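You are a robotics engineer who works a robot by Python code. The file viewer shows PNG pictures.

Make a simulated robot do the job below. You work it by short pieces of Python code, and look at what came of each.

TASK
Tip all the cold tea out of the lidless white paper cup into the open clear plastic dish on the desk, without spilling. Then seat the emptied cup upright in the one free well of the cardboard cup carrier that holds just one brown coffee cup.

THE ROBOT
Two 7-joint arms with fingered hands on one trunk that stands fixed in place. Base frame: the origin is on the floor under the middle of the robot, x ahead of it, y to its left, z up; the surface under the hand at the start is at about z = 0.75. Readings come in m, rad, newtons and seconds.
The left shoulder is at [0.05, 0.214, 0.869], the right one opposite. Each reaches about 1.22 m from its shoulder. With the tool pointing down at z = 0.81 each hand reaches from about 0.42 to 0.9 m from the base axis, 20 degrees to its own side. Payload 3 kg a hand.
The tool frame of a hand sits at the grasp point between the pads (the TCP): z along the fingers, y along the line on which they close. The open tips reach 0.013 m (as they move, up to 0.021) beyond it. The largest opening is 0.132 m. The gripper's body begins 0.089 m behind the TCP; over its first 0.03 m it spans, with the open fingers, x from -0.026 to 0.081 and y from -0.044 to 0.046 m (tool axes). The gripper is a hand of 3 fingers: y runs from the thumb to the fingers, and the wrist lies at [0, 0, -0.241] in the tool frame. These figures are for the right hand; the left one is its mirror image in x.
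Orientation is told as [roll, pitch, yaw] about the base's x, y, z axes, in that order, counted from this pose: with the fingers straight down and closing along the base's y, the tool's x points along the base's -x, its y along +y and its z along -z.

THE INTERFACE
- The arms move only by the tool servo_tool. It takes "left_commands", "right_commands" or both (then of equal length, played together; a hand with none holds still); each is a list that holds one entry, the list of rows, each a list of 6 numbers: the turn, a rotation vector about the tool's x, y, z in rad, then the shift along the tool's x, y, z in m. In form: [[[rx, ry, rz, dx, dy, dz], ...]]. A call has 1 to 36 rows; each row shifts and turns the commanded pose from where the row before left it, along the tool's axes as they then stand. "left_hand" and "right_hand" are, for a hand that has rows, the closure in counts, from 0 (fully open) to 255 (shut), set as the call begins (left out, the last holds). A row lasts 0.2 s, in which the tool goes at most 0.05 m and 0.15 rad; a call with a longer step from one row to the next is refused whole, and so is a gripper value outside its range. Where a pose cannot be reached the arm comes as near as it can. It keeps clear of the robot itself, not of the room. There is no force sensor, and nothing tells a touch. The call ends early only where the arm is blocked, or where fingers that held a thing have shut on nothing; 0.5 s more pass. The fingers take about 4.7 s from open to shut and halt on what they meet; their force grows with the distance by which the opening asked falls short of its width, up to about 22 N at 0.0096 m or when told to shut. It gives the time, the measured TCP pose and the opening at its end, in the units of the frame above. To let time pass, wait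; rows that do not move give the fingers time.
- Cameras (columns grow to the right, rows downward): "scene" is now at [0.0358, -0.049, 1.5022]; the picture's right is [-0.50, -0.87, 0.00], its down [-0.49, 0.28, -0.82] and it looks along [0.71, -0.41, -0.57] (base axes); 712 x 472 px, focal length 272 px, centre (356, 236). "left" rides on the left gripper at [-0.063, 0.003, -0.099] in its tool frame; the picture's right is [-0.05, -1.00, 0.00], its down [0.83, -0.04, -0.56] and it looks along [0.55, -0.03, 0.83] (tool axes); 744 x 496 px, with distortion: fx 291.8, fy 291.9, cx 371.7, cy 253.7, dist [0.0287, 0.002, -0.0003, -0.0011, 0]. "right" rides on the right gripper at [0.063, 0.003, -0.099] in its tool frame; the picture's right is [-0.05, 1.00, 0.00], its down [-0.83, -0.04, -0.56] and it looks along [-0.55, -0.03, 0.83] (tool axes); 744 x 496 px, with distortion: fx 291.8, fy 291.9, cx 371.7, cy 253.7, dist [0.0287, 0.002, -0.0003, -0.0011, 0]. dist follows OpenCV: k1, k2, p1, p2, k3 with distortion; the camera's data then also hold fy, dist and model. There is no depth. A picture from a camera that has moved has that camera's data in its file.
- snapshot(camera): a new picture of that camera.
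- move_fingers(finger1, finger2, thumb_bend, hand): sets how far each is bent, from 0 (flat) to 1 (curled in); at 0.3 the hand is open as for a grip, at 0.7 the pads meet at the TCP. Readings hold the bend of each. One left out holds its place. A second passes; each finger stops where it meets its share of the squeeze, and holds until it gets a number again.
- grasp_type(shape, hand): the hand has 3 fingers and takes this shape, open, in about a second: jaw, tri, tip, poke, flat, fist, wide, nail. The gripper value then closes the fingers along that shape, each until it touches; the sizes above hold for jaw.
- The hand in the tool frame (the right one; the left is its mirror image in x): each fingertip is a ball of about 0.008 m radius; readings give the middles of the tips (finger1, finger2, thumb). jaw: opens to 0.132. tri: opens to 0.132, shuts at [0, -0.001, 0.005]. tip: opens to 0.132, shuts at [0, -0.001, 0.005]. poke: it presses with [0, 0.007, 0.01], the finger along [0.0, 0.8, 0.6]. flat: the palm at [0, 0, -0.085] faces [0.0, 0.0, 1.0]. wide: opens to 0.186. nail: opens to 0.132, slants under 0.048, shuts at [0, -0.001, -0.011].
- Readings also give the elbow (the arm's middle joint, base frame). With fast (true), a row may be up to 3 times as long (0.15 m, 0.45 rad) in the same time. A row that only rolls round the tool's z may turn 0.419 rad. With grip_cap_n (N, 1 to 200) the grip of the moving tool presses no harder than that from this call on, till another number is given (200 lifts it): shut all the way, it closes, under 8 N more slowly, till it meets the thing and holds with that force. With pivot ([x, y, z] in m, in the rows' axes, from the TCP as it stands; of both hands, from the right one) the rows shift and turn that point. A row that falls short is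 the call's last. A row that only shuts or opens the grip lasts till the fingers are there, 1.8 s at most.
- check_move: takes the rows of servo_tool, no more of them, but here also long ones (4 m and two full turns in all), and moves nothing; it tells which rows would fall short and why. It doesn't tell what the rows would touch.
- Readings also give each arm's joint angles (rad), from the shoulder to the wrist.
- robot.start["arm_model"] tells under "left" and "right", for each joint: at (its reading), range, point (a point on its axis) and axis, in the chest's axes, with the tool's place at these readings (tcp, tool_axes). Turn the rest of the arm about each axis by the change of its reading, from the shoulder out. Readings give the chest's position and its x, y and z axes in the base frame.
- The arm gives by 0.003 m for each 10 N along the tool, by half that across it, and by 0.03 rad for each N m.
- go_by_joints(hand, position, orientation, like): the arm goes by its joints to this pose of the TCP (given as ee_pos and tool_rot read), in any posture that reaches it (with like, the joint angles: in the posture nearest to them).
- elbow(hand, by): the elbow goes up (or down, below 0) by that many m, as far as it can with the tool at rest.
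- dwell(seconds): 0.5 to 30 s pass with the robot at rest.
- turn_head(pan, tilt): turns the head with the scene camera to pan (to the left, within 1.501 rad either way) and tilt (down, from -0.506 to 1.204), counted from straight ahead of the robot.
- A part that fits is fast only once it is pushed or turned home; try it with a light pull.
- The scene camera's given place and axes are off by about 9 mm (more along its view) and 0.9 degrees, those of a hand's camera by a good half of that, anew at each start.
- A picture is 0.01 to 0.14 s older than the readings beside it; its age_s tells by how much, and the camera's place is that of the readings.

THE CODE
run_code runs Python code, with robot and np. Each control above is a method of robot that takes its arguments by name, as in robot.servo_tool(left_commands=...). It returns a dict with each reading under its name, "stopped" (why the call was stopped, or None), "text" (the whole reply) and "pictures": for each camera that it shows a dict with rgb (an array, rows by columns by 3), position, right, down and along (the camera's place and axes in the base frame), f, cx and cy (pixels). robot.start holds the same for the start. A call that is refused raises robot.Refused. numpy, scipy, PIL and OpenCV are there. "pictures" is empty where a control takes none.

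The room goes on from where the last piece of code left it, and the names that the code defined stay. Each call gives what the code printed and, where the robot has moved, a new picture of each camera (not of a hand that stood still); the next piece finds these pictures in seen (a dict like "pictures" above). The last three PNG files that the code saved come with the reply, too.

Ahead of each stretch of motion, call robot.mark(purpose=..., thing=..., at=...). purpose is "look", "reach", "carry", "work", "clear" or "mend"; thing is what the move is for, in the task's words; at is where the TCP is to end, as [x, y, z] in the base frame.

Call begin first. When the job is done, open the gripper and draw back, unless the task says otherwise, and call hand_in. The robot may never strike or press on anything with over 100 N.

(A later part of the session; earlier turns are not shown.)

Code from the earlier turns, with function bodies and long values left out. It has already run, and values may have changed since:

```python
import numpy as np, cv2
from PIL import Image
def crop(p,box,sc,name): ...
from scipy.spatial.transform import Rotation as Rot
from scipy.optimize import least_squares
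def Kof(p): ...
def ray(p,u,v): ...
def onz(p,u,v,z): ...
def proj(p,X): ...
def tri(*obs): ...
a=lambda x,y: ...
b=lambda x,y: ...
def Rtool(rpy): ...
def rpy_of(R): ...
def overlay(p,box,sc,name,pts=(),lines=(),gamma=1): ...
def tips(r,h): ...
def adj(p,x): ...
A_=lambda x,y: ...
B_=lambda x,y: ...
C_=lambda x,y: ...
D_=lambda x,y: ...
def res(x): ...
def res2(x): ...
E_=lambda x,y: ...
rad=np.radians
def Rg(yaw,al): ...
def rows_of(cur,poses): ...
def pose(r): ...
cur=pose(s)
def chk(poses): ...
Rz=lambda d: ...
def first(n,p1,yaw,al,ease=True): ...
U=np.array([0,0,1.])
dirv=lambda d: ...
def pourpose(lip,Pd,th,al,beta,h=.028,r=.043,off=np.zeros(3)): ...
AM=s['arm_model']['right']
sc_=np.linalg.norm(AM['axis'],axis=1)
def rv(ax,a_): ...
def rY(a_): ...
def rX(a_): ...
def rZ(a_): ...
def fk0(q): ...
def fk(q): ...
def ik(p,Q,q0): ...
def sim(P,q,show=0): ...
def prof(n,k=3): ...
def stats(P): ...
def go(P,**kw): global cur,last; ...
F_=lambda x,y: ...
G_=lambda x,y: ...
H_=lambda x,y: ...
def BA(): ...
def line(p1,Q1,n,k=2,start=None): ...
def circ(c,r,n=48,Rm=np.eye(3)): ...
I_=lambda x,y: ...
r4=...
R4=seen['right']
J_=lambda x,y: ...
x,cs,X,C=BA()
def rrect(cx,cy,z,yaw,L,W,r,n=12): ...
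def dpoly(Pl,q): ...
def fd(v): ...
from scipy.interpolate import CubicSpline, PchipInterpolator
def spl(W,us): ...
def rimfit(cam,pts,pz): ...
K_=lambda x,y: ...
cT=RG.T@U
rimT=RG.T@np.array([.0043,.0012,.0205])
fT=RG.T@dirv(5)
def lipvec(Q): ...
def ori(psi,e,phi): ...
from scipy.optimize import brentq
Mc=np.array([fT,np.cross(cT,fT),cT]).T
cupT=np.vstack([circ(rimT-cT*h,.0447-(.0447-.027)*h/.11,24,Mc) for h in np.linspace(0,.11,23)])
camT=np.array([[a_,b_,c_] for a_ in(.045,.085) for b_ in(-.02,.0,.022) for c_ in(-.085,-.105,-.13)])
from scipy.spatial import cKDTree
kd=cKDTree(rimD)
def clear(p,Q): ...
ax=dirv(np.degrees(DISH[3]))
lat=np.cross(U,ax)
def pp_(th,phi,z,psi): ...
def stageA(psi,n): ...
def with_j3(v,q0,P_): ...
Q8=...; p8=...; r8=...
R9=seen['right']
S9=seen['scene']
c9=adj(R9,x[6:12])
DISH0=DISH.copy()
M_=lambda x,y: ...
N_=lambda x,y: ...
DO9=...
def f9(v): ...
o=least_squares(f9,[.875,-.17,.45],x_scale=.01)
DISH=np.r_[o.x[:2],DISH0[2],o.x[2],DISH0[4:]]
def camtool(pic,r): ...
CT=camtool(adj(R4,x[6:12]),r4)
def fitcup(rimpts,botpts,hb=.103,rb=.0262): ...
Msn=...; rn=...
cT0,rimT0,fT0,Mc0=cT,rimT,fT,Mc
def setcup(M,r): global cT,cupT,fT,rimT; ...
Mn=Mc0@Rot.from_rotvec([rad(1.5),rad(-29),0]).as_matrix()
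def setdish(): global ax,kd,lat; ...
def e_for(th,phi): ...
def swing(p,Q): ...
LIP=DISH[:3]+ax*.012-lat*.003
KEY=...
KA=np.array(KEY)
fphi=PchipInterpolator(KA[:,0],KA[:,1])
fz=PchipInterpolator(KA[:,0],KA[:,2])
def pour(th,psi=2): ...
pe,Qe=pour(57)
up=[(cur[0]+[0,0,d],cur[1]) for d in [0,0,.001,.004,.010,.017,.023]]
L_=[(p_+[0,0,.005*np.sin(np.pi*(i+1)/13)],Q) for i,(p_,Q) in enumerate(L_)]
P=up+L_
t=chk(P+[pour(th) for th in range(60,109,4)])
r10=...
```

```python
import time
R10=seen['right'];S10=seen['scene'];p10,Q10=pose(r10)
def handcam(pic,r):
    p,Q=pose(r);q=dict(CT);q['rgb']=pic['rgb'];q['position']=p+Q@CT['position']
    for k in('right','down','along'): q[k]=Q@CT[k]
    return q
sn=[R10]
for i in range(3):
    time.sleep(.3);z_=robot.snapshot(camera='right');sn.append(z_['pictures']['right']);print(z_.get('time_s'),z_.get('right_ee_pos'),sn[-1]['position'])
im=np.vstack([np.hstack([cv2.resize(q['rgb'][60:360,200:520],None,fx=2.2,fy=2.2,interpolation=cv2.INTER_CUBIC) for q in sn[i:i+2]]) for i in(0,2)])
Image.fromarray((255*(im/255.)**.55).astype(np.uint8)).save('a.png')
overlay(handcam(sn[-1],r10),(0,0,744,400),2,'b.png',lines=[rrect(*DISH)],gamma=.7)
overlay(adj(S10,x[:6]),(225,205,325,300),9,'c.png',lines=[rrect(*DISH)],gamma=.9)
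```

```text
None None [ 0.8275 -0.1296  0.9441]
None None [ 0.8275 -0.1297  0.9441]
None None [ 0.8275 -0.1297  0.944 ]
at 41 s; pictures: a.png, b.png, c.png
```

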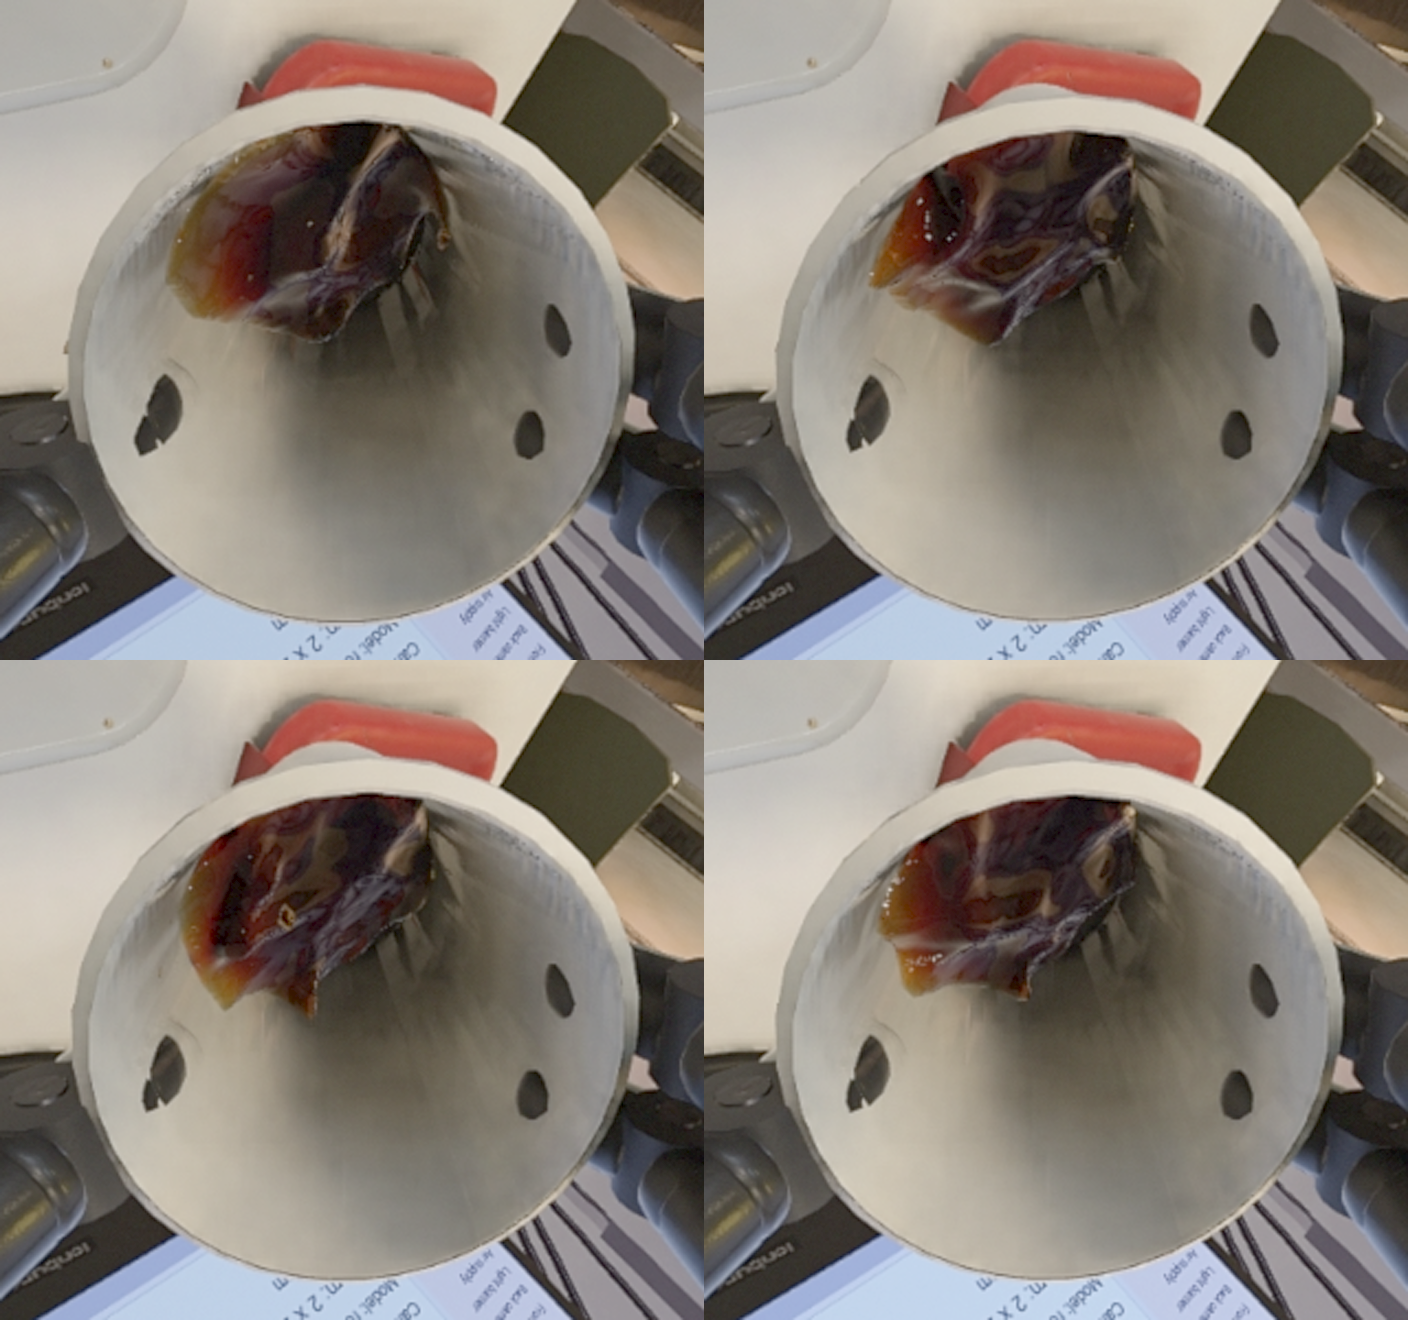

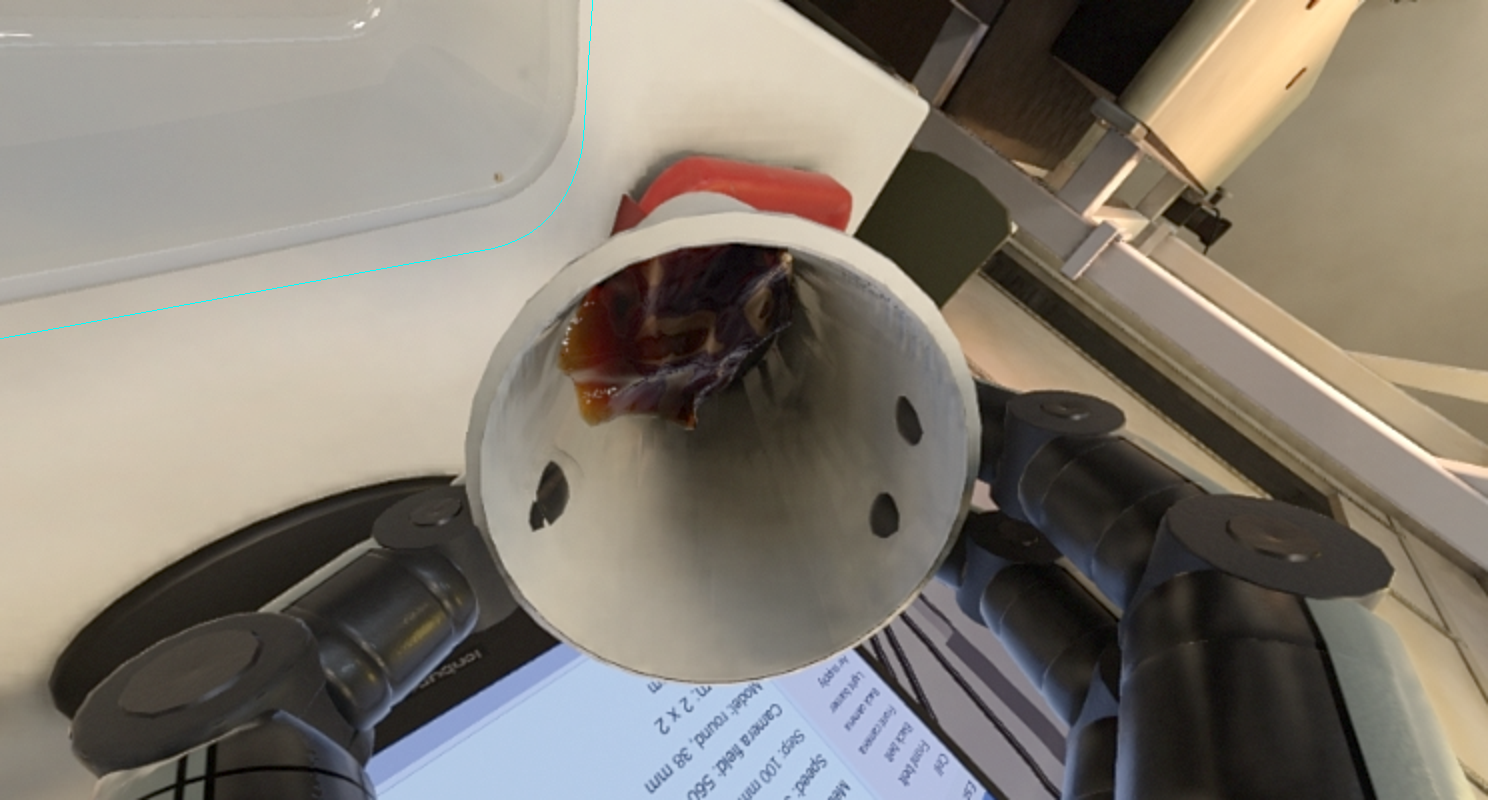

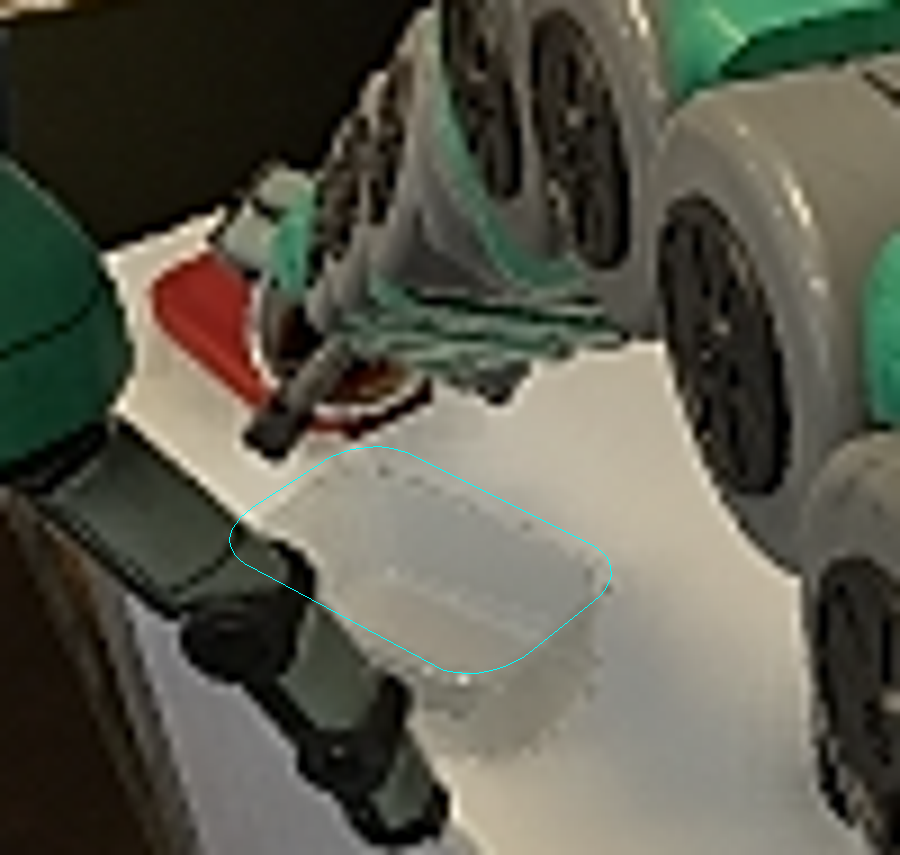

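```python
R11=robot.snapshot(camera='right')['pictures']['right']
O_=lambda x,y:(225+x/9-.5,205+y/9-.5)
cs['R9']=handcam(R9,r8);cs['R10']=handcam(R10,r10);cs['R10b']=adj(sn[-1],x[6:12])
DO9['R10']=[C_(*q) for q in [(0,303),(150,272),(300,241),(450,212),(520,192),(560,150),(575,90),(580,5)]]
DO9['R10b']=DO9['R10']
DO9['S9']=[O_(*q) for q in [(360,462),(440,488),(530,526),(596,566),(260,505)]]
def f9(v): return np.r_[[dpoly(proj(cs[c],rrect(*v,*DISH0[4:])),np.array(q))*(.3 if c[0]=='R' else .7) for c in DO9 for q in DO9[c]],(v[2]-.814)/.003]
o=least_squares(f9,DISH[:4],x_scale=.01);DISH=np.r_[o.x,DISH0[4:]];print(DISH,DISH-DISH0,np.round(o.fun,1));setdish()
CT['rgb']=R11['rgb']
Mn=Mc0@Rot.from_rotvec([rad(1.5),rad(-38),0]).as_matrix();Ms=Mn@np.diag([1,.94,1]);rn=np.array([.004,.0005,-.016])
overlay(CT,(200,70,520,370),3,'a.png',lines=[circ(rn,.0445,96,Ms),circ(rn-Mn[:,2]*.11,.027,96,Ms)],gamma=.6)
```

```text
[ 0.8781 -0.1706  0.8102  0.5397  0.1657  0.09    0.0262] [-0.0089  0.015  -0.0049  0.1909  0.      0.      0.    ] [ 0.1  0.1  0.1  0.4  1.1  1.9  1.4  0.   0.3  0.8  0.1  0.2  0.1  0.8  0.5  2.   2.   2.   1.7  1.6  1.1  0.8  0.2  1.7  1.3  1.   0.9  0.7  0.4  0.4  0.1
 -1.3]
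at 44 s; pictures: a.png
```

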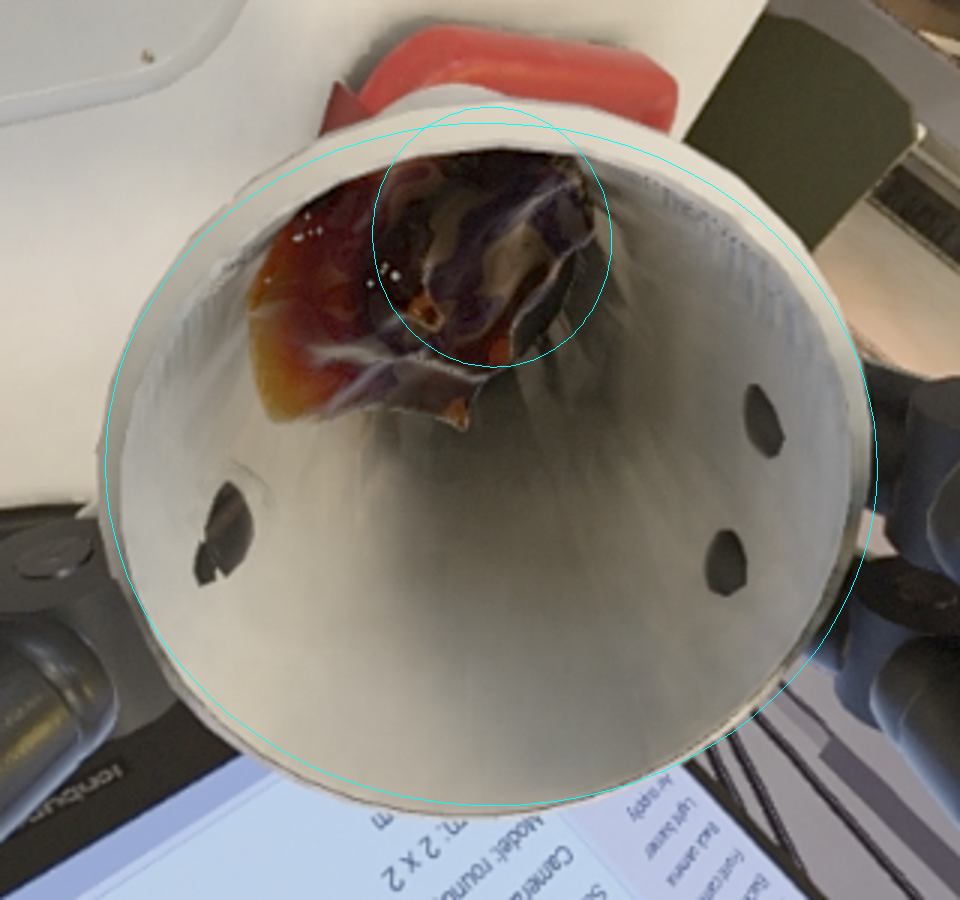

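```python
setcup(Mn,[.0045,-.0003,-.0175])
th0=lipvec(cur[1])[1];L0_=cur[0]+lipvec(cur[1])[0];phi0=float(fphi(57))
LIP1=DISH[:3]+ax*.018-lat*.004
fz=PchipInterpolator([th0,60,66,73,82,92,100,108],[L0_[2],.870,.860,.853,.850,.852,.858,.868])
def sm(u): u=np.clip(u,0,1);return u*u*(3-2*u)
def pour(th):
    w=sm((th-th0)/8);L=L0_+(LIP1-L0_)*w;phi=phi0+(129-phi0)*w;Q=ori(2+5*sm((th-58)/20),e_for(th,phi),phi)
    return np.r_[L[:2],fz(th)]-lipvec(Q)[0],Q
ths=list(np.linspace(th0,62,8)[1:])+list(np.arange(62.8,71,.8))
P=[pour(t_) for t_ in ths];P2=[pour(t_) for t_ in range(74,107,4)]
t=chk(P+P2);print(th0,L0_,LIP1,t,stats(P))
if t.startswith('every'):
    robot.mark(purpose='work',thing='pour the cold tea into the open clear plastic dish',at=[float(v) for v in P2[-1][0]])
    r12=go(P);R12=robot.snapshot(camera='right')['pictures']['right']
    overlay(R12,(0,0,560,380),2,'a.png',gamma=.7)
```

```text
51.40515659658413 [ 0.8875 -0.1754  0.8863] [ 0.8956 -0.1648  0.8102] every row is in reach
right fingertips at the last pose, as now bent (base frame): [[0.895, -0.135, 0.94], [0.893, -0.157, 0.951], [0.918, -0.193, 0.887]] (18, np.float64(0.027855530724453674), np.float64(0.0037316380853256352))
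stopped None t 49.9 pos [ 0.9287 -0.1654  0.8954] err [ 0.001  -0.0008  0.0017] [ 0.0038 -0.0026  0.0036] gap 0.0604 q [-19.  52.  41.  91. -19. -39. -53.]
at 50 s; pictures: scene, right, a.png
```

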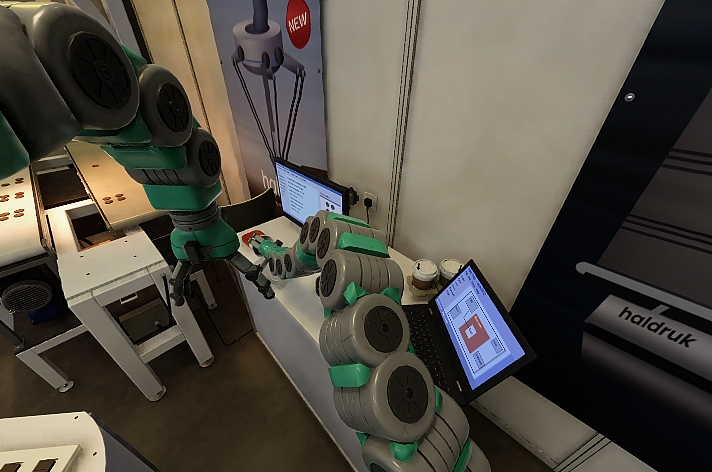

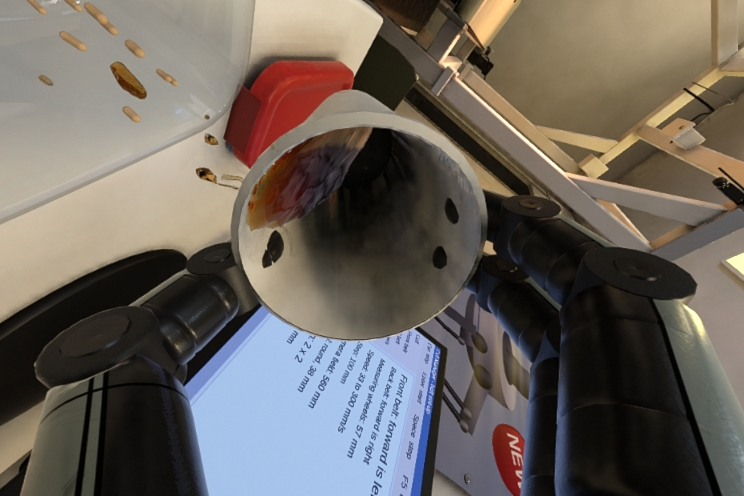

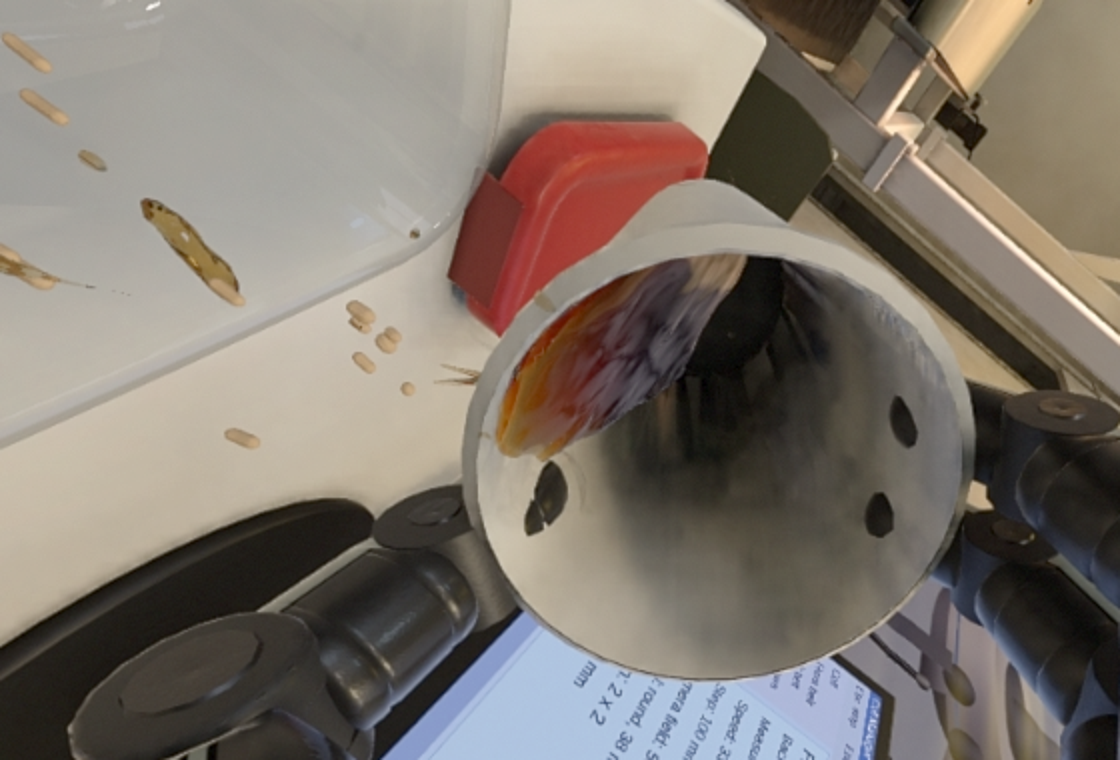

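```python
ths=list(np.arange(71.6,88,.85))+[88.9,90.2,91.7,93.3,94.8,96]
P=[pour(t_) for t_ in ths]
r13=go(P);R13=robot.snapshot(camera='right')['pictures']['right']
overlay(R13,(0,0,560,380),2,'a.png',gamma=.7)
print(fk(r13['right_joint angles'])[2][8:],clear(*cur))
```

```text
stopped None t 57.9 pos [ 0.9087 -0.1666  0.9046] err [0.0005 0.0001 0.0012] [-0.0012 -0.0021 -0.001 ] gap 0.0604 q [-16.  64.  39.  99. -29. -81. -48.]
[[ 0.5093 -0.2509  1.0749]
 [ 0.5311 -0.2369  1.0037]
 [ 0.5499 -0.2249  0.9421]
 [ 0.6019 -0.2092  0.8892]
 [ 0.6728 -0.1952  0.8663]] ([0.053, 0.025], 0.853, 0.815)
at 58 s; pictures: scene, right, a.png
```

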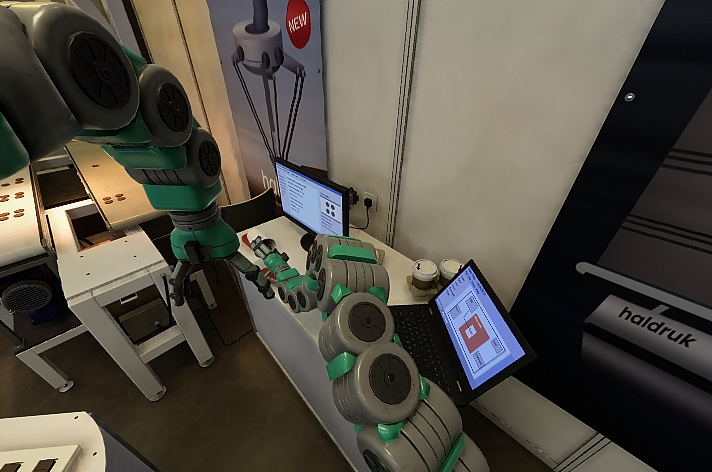

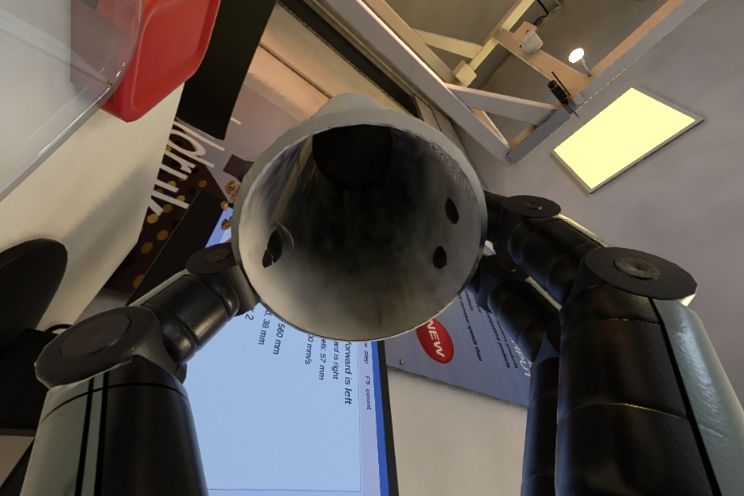

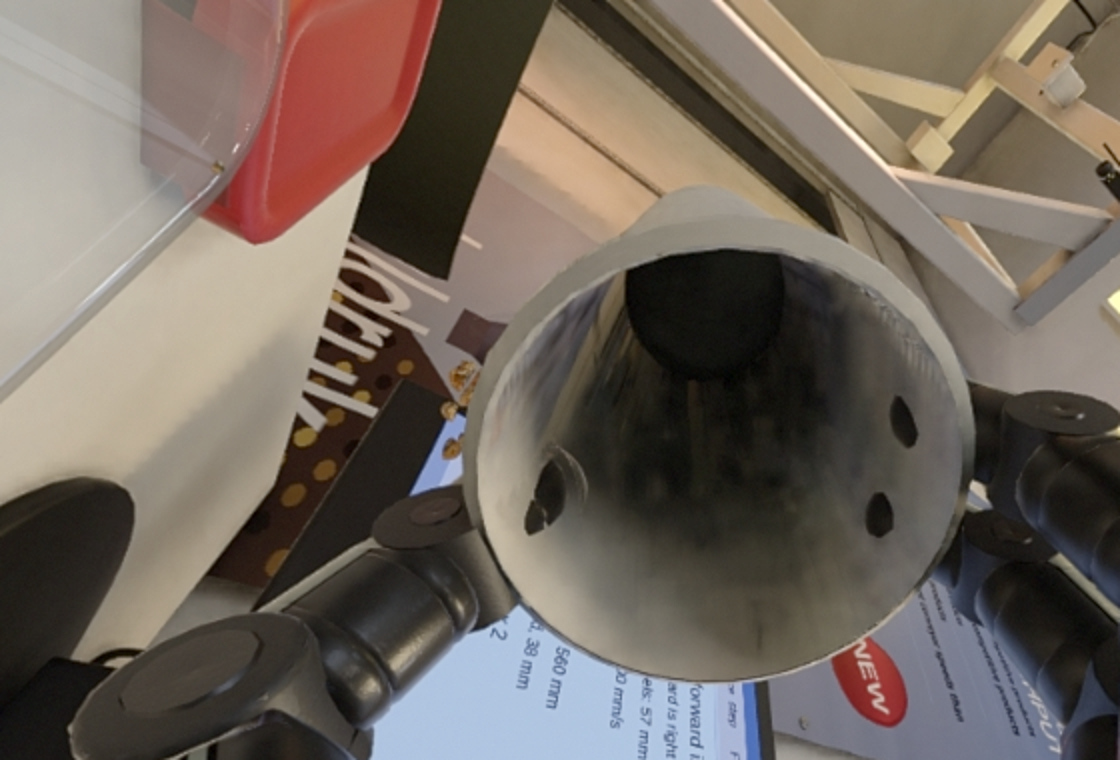

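```python
R14=robot.snapshot(camera='right')['pictures']['right']
overlay(R14,(200,80,500,350),4,'a.png',gamma=.45)
overlay(seen['scene'],(225,215,345,335),8,'b.png',gamma=.8)
```

```text
at 59 s; pictures: a.png, b.png
```

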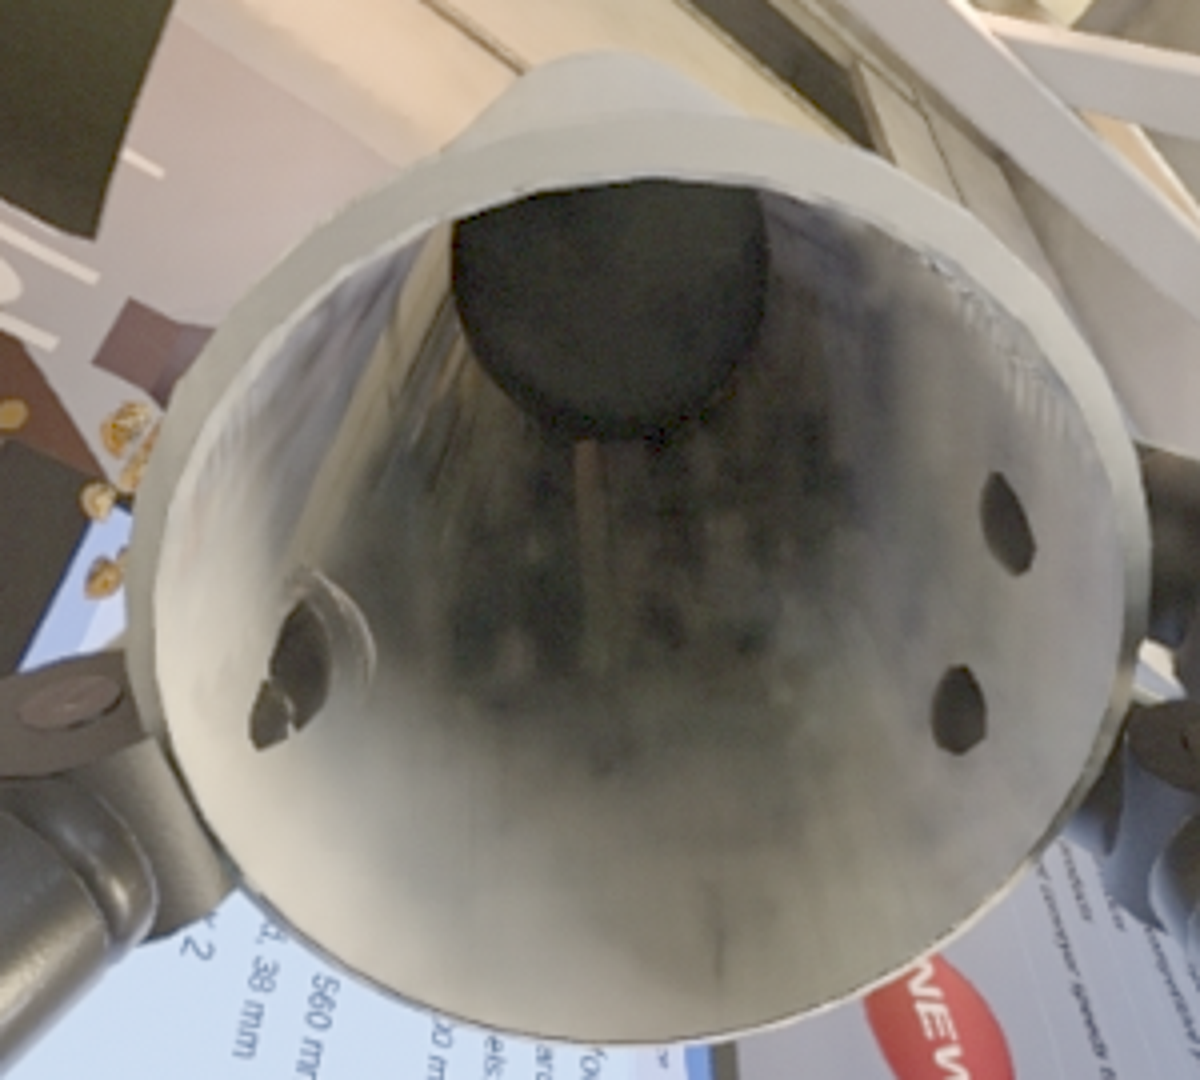

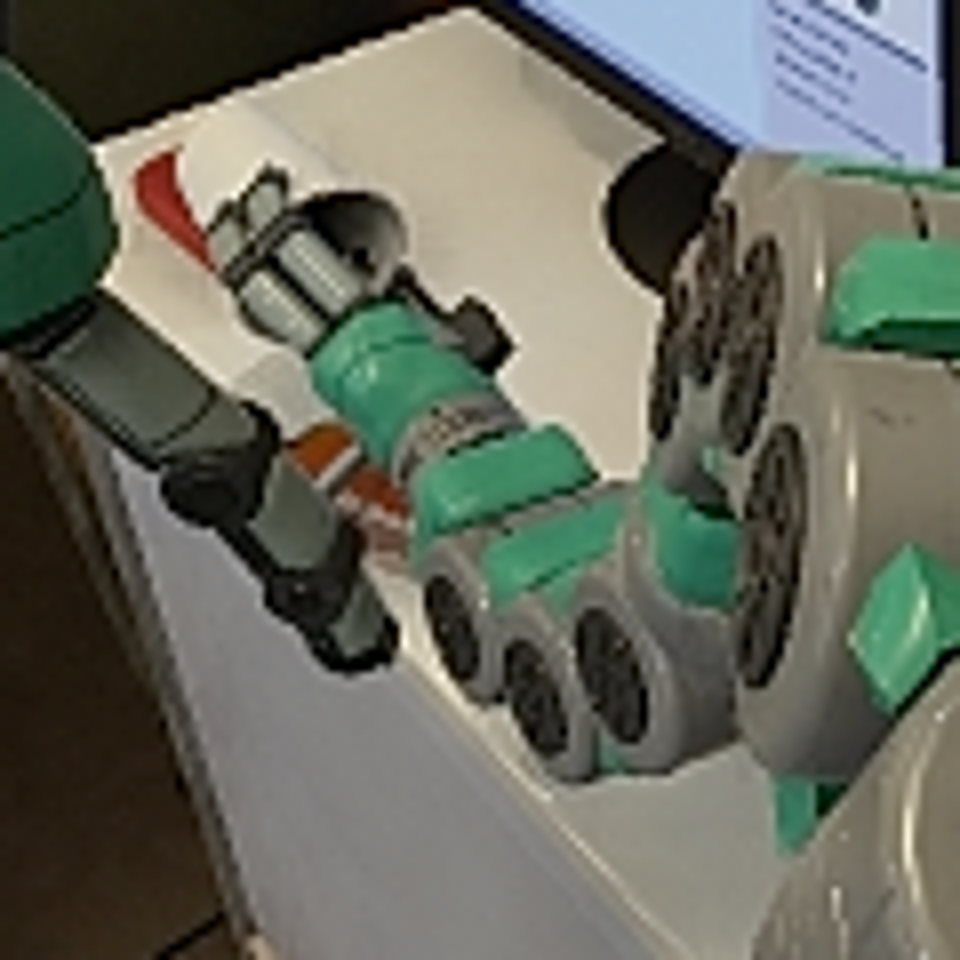

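```python
Q_=lambda x,y:(200+x/4-.5,80+y/4-.5)
rimp=[Q_(*q) for q in [(640,110),(440,155),(300,250),(180,375),(130,500),(126,640),(150,735),(235,880),(400,1000),(630,1047),(850,1000),(1040,865),(1125,715),(1153,590),(1138,450),(1075,325),(970,210),(850,145)]]
flp=[Q_(*q) for q in [(452,250),(460,340),(510,405),(610,443),(700,415),(755,345),(771,270),(762,200)]]
outp=[Q_(*q) for q in [(540,72),(600,50),(660,58),(700,82)]]
def fitcup2(rimp,flp,outp):
    def geo(v):
        M=Mc0@Rot.from_rotvec([0,v[4],0]).as_matrix()@Rot.from_rotvec([v[3],0,0]).as_matrix();return M,M@np.diag([1,v[5],1]),v[:3]
    def f(v):
        M,Ms,c=geo(v);A=proj(CT,circ(c-M[:,2]*.0015,.0448,96,Ms));B=proj(CT,circ(c-M[:,2]*v[6],v[7],96,Ms));D=proj(CT,circ(c-M[:,2]*.111,v[8],96,Ms))
        return [dpoly(A,np.array(q)) for q in rimp]+[dpoly(B,np.array(q))*1.5 for q in flp]+[dpoly(D,np.array(q))*1.5 for q in outp]+[(v[5]-.92)/.03,(v[6]-.104)/.003,(v[8]-.027)/.001]
    o=least_squares(f,np.r_[rimT,0,-.7,.93,.104,.026,.027],x_scale=.01);M,Ms,c=geo(o.x);print('fit',o.x[:3],np.degrees(o.x[3:5]),o.x[5:],np.round(o.fun,1));return M,Ms,c,o.x
Mn,Ms,rn,v=fitcup2(rimp,flp,outp);print(Mn[:,2],r13['right_fingertips'])
CT['rgb']=R14['rgb'];overlay(CT,(200,80,500,350),3,'a.png',lines=[circ(rn-Mn[:,2]*.0015,.0448,96,Ms),circ(rn-Mn[:,2]*v[6],v[7],96,Ms),circ(rn-Mn[:,2]*.111,v[8],96,Ms)],gamma=.5)
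# wrist width from the start picture
o=fk(AM['at']);overlay(cs['S0'],(400,40,490,220),6,'b.png',lines=[[o[2][i]-o[3][i]*.05,o[2][i]+o[3][i]*.05] for i in(11,12)],gamma=.8)
```

```text
fit [ 0.0051  0.0006 -0.0216] [  4.8191 -40.65  ] [0.8901 0.1036 0.0268 0.0285] [ 0.9  0.2  2.7  0.3  0.9  0.2  0.1  0.6  0.7  0.3  0.2  0.1  1.2  0.5  0.1  0.7  0.9  1.1  1.6  2.2  1.   0.6  0.7  0.5  0.3  0.4  2.7  0.2  1.7  1.5 -1.
 -0.1  1.5]
[-0.0981  0.084  -0.9916] [[0.0118, 0.0368, 0.0051], [-0.0118, 0.0334, 0.0044], [0.0002, -0.043, 0.004]]
at 59 s; pictures: a.png, b.png
```

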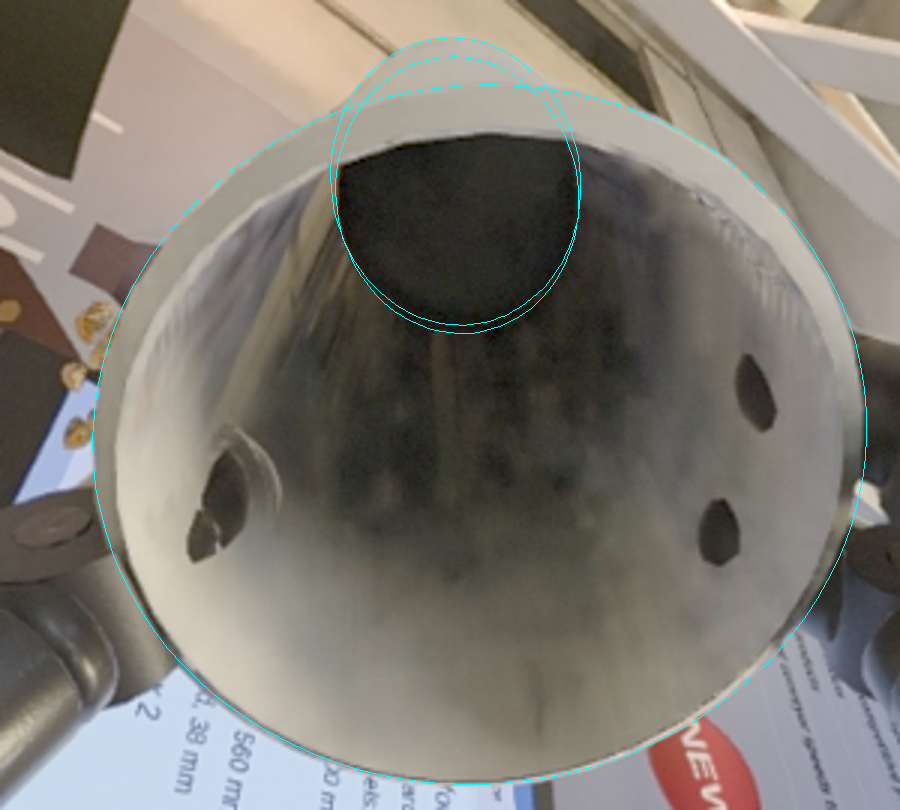

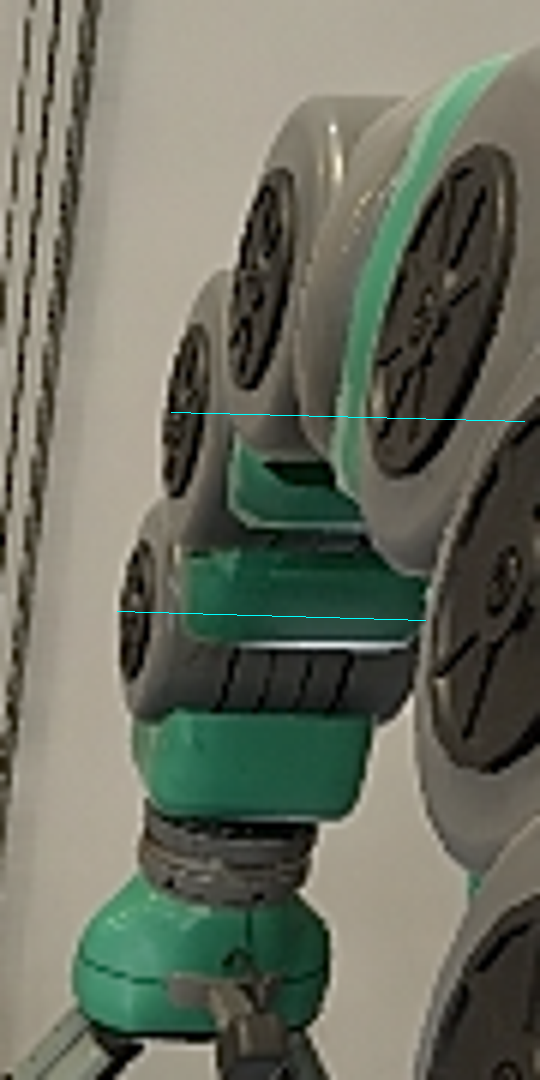

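```python
setcup(Mn,rn)
WELL=np.array([.7808,-.5711,.757]);BR=np.array([.709,-.4978]);B2=onz(cs['R1'],*H_(955,487),.877)[:2];print(B2)
def upright(yaw): return np.array([dirv(yaw),np.cross(U,dirv(yaw)),U]).T@Mn.T
Qf=upright(152);botT=rimT-cT*.111
pf=WELL-Qf@botT;print('seat TCP',pf,rpy_of(Qf))
m0=np.array([.777,-.4416]);ma=dirv(14.5)[:2];mn=np.array([ma[1],-ma[0]])
def dbox(A,lo,hi):
    L=np.c_[(A[:,:2]-m0)@ma,(A[:,:2]-m0)@mn,A[:,2]];return np.linalg.norm(np.maximum(np.maximum(np.array(lo)-L,L-np.array(hi)),0),axis=1).min()
def dcyl(A,c,r,z1): return np.hypot(np.maximum(np.linalg.norm(A[:,:2]-c,axis=1)-r,0),np.maximum(A[:,2]-z1,0)).min()
def handpts(w): return np.array([[a_,b_,c_] for a_ in(-.028,0,.028) for c_,ww in[(.013,w-.015),(-.02,w),(-.05,w),(-.09,.05),(-.138,.046)] for b_ in(-ww,0,ww)])
def armpts(q):
    o=fk(q);out=[]
    for i in(8,10,11,12):
        a_=o[3][i];b_=np.cross(a_,U);b_/=np.linalg.norm(b_);M=np.array([b_,np.cross(a_,b_),a_]).T
        for s_ in(-1,0,1): out.append(circ(o[2][i]+a_*s_*(.055 if i==8 else .048),.04,12,M))
    return np.vstack(out)
def report(P,q,w=.07,step=1):
    q=np.array(q,float)
    for i,(p_,Q) in enumerate(P):
        q,e=ik(p_,Q,q)
        if i%step and i<len(P)-1: continue
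        Cw=cupT@Q.T+p_;Hw=np.vstack([handpts(w),camT])@Q.T+p_;Aw=armpts(q);Al=np.vstack([Cw,Hw,Aw])
        print(i,p_,np.round(np.degrees(q*sc_)),round(e,2),'tilt',round(lipvec(Q)[1]),'mon',[round(float(min(dbox(A,[0,0,.82],[.47,.022,1.13]),dbox(A,[.08,0,.86],[.39,.045,1.09]))),3) for A in(Cw,Hw,Aw)],'brown',[round(float(dcyl(A,BR,.047,.89)),3) for A in(Cw,Hw)],round(dcyl(Al,B2,.047,.89),3),'dish',round(kd.query(Al)[0].min(),3))
    return q
e0=np.degrees(np.arcsin(-cur[1][2,2]))
KP=[(0,cur[0],cur[1]),(1,[.905,-.168,.918],ori(6,10,130)),(2,[.885,-.174,.94],ori(3,30,132)),(3,[.845,-.19,.965],ori(0,50,138)),(4,[.785,-.235,.99],ori(-4,68,148)),(5,[.715,-.315,1.008],ori(-15,80,158)),
(6,[.668,-.42,1.016],upright(146)),(7,[.675,-.525,1.016],upright(150)),(8,[.735,-.588,.995],Qf),(8.6,[.772,-.585,.958],Qf),(9.1,[pf[0]+.001,pf[1]-.002,.918],Qf)]
from scipy.spatial.transform import RotationSpline
def keypath(KP,us):
    T=np.array([k[0] for k in KP],float);ps=CubicSpline(T,np.array([k[1] for k in KP]),bc_type='natural');rs=RotationSpline(T,Rot.from_matrix([k[2] for k in KP]))
    return [(ps(min(u,1)*T[-1]),rs(min(u,1)*T[-1]).as_matrix()) for u in us]
P=keypath(KP,prof(36,3));print(stats(P));print(chk(P))
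qq=report(P,r13['right_joint angles']);report(line(pf,Qf,4,0,start=P[-1]),qq,w=.084)
```

```text
[ 0.5411 -0.6395]
seat TCP [ 0.7877 -0.5734  0.847 ] [ 0.0845 -0.0983 -0.497 ]
(36, np.float64(0.09927353031938448), np.float64(0.03229365641320411))
right hand would fall short: row 32 (row 32: joint 6 at its end (1 is at the shoulder); short by 0.022 m and 0.0 rad; no clear posture reaches the last pose from here; it does with the tool turned by [0.07, -0.244, 0.0] rad about the base axes)
right fingertips at the last pose, as now bent (base frame): [[0.796, -0.537, 0.916], [0.815, -0.552, 0.918], [0.769, -0.613, 0.911]]
0 [ 0.9082 -0.1667  0.9043] [-15.  62.  39. 100. -29. -79. -48.] 0.0 tilt 90 mon [0.196, 0.17, 0.211] brown [0.296, 0.227] 0.319 dish 0.026
1 [ 0.9082 -0.1668  0.9061] [-15.  60.  39. 101. -28. -75. -49.] 0.0 tilt 88 mon [0.196, 0.17, 0.211] brown [0.295, 0.227] 0.322 dish 0.029
2 [ 0.908  -0.1669  0.9088] [-15.  57.  39. 102. -27. -69. -51.] 0.0 tilt 84 mon [0.196, 0.17, 0.211] brown [0.295, 0.226] 0.327 dish 0.034
3 [ 0.9072 -0.1673  0.9128] [-15.  54.  40. 102. -25. -61. -53.] 0.0 tilt 79 mon [0.196, 0.171, 0.211] brown [0.294, 0.226] 0.335 dish 0.039
4 [ 0.9053 -0.1679  0.9174] [-15.  50.  40. 102. -21. -52. -55.] 0.0 tilt 73 mon [0.196, 0.171, 0.211] brown [0.292, 0.227] 0.347 dish 0.047
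5 [ 0.902  -0.1689  0.9227] [-16.  47.  38. 101. -16. -43. -58.] 0.0 tilt 68 mon [0.196, 0.171, 0.212] brown [0.289, 0.231] 0.362 dish 0.05
6 [ 0.8972 -0.1704  0.9286] [-15.  44.  34. 100.  -9. -35. -61.] 0.0 tilt 62 mon [0.196, 0.172, 0.212] brown [0.285, 0.235] 0.379 dish 0.048
7 [ 0.8908 -0.1723  0.935 ] [-13.  42.  26.  98.   0. -26. -63.] 0.0 tilt 57 mon [0.196, 0.172, 0.213] brown [0.281, 0.24] 0.396 dish 0.05
8 [ 0.8829 -0.1746  0.9417] [ -9.  41.  15.  96.   9. -17. -62.] 0.0 tilt 51 mon [0.196, 0.173, 0.214] brown [0.277, 0.237] 0.41 dish 0.053
9 [ 0.8735 -0.1775  0.9484] [ -4.  40.   2.  93.  15.  -6. -59.] 0.0 tilt 46 mon [0.196, 0.172, 0.214] brown [0.272, 0.234] 0.419 dish 0.057
10 [ 0.8626 -0.1815  0.9553] [  1.  39.  -7.  88.  17.   6. -56.] 0.0 tilt 40 mon [0.194, 0.171, 0.213] brown [0.266, 0.231] 0.427 dish 0.061
11 [ 0.8501 -0.1873  0.9623] [  4.  38. -12.  83.  16.  17. -54.] 0.0 tilt 35 mon [0.192, 0.168, 0.209] brown [0.259, 0.227] 0.422 dish 0.067
12 [ 0.8361 -0.1953  0.9694] [  5.  37. -13.  79.  15.  27. -54.] 0.0 tilt 29 mon [0.187, 0.163, 0.205] brown [0.25, 0.219] 0.413 dish 0.072
13 [ 0.8205 -0.2058  0.9765] [  7.  37. -14.  74.  13.  37. -55.] 0.0 tilt 24 mon [0.181, 0.155, 0.198] brown [0.239, 0.209] 0.402 dish 0.074
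14 [ 0.8034 -0.219   0.9835] [  8.  37. -13.  70.  12.  46. -57.] 0.0 tilt 19 mon [0.172, 0.146, 0.19] brown [0.223, 0.199] 0.387 dish 0.078
15 [ 0.7851 -0.2349  0.99  ] [  9.  37. -13.  66.  11.  54. -58.] 0.0 tilt 15 mon [0.161, 0.134, 0.182] brown [0.202, 0.188] 0.369 dish 0.089
16 [ 0.7657 -0.2536  0.9959] [ 11.  37. -12.  64.   9.  61. -59.] 0.0 tilt 11 mon [0.147, 0.121, 0.173] brown [0.178, 0.17] 0.347 dish 0.101
17 [ 0.7459 -0.275   1.0011] [ 12.  37. -12.  62.   8.  67. -60.] 0.0 tilt 7 mon [0.131, 0.109, 0.164] brown [0.153, 0.153] 0.324 dish 0.117
18 [ 0.7266 -0.2988  1.0056] [ 13.  36. -10.  61.   7.  71. -61.] 0.0 tilt 5 mon [0.114, 0.1, 0.154] brown [0.127, 0.138] 0.299 dish 0.138
19 [ 0.7086 -0.3248  1.0092] [ 15.  36.  -8.  62.   6.  73. -64.] 0.0 tilt 3 mon [0.098, 0.095, 0.147] brown [0.103, 0.125] 0.273 dish 0.163
20 [ 0.6926 -0.3528  1.0121] [ 16.  35.  -6.  62.   5.  75. -67.] 0.0 tilt 2 mon [0.086, 0.094, 0.144] brown [0.08, 0.117] 0.246 dish 0.189
21 [ 0.6794 -0.3821  1.0142] [ 17.  35.  -2.  63.   4.  75. -71.] 0.0 tilt 1 mon [0.077, 0.085, 0.149] brown [0.061, 0.112] 0.219 dish 0.214
22 [ 0.6698 -0.4122  1.0157] [ 19.  35.   1.  62.   3.  77. -75.] 0.0 tilt 0 mon [0.074, 0.078, 0.149] brown [0.045, 0.111] 0.19 dish 0.239
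23 [ 0.6644 -0.4425  1.0167] [ 20.  36.   3.  59.   1.  78. -79.] 0.0 tilt 0 mon [0.075, 0.065, 0.146] brown [0.038, 0.112] 0.162 dish 0.263
24 [ 0.6636 -0.4725  1.0172] [ 21.  38.   5.  55.   0.  80. -83.] 0.0 tilt 0 mon [0.079, 0.057, 0.142] brown [0.038, 0.113] 0.137 dish 0.285
25 [ 0.6675 -0.5012  1.017 ] [ 22.  41.   7.  50.  -0.  83. -86.] 0.0 tilt 0 mon [0.082, 0.054, 0.141] brown [0.038, 0.113] 0.118 dish 0.305
26 [ 0.6763 -0.528   1.0158] [ 23.  45.   8.  42.  -1.  87. -89.] 0.0 tilt 0 mon [0.084, 0.054, 0.139] brown [0.037, 0.111] 0.104 dish 0.322
27 [ 0.6897 -0.5518  1.0134] [ 24.  50.   8.  32.  -1.  92. -91.] 0.0 tilt 0 mon [0.087, 0.056, 0.137] brown [0.034, 0.108] 0.1 dish 0.335
28 [ 0.7064 -0.5711  1.0088] [ 24.  57.   9.  20.   0.  98. -93.] 0.0 tilt 0 mon [0.09, 0.064, 0.135] brown [0.03, 0.105] 0.104 dish 0.345
29 [ 0.7252 -0.5842  1.0007] [ 24.  64.   9.   5.   1. 105. -93.] 0.0 tilt 0 mon [0.091, 0.066, 0.128] brown [0.024, 0.099] 0.114 dish 0.348
30 [ 0.7443 -0.5896  0.9883] [ 25.  74.   7. -15.   4. 115. -92.] 0.0 tilt 0 mon [0.088, 0.062, 0.117] brown [0.022, 0.087] 0.129 dish 0.342
31 [ 0.762  -0.5881  0.9715] [ 29.  80.   1. -23.   5. 117. -89.] 0.43 tilt 0 mon [0.081, 0.053, 0.1] brown [0.024, 0.072] 0.14 dish 0.329
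32 [ 0.7757 -0.5834  0.9514] [ 29.  81.   1. -23.   5. 115. -89.] 0.63 tilt 0 mon [0.075, 0.046, 0.084] brown [0.024, 0.057] 0.146 dish 0.314
33 [ 0.7829 -0.5795  0.935 ] [ 28.  83.   1. -23.   5. 114. -88.] 0.59 tilt 0 mon [0.07, 0.043, 0.074] brown [0.023, 0.047] 0.147 dish 0.302
34 [ 0.7868 -0.5768  0.9237] [ 28.  84.   1. -23.   5. 113. -88.] 0.53 tilt 0 mon [0.067, 0.041, 0.069] brown [0.021, 0.042] 0.146 dish 0.295
35 [ 0.7887 -0.5754  0.918 ] [ 28.  84.   1. -23.   5. 112. -88.] 0.49 tilt 0 mon [0.066, 0.04, 0.067] brown [0.021, 0.041] 0.147 dish 0.292
0 [ 0.7884 -0.5749  0.9002] [ 28.  85.   1. -23.   5. 112. -88.] 0.14 tilt 0 mon [0.065, 0.029, 0.067] brown [0.017, 0.038] 0.136 dish 0.274
1 [ 0.7882 -0.5744  0.8825] [ 28.  82.   0. -11.   5. 104. -89.] 0.0 tilt 0 mon [0.065, 0.028, 0.067] brown [0.014, 0.037] 0.134 dish 0.267
2 [ 0.7879 -0.5739  0.8647] [ 28.  80.   0.  -4.   5.  98. -89.] 0.0 tilt 0 mon [0.064, 0.028, 0.066] brown [0.012, 0.035] 0.131 dish 0.26
3 [ 0.7877 -0.5734  0.847 ] [ 28.  79.   0.   1.   5.  94. -89.] 0.0 tilt 0 mon [0.064, 0.027, 0.066] brown [0.011, 0.033] 0.129 dish 0.255
at 59 s; pictures: scene
```

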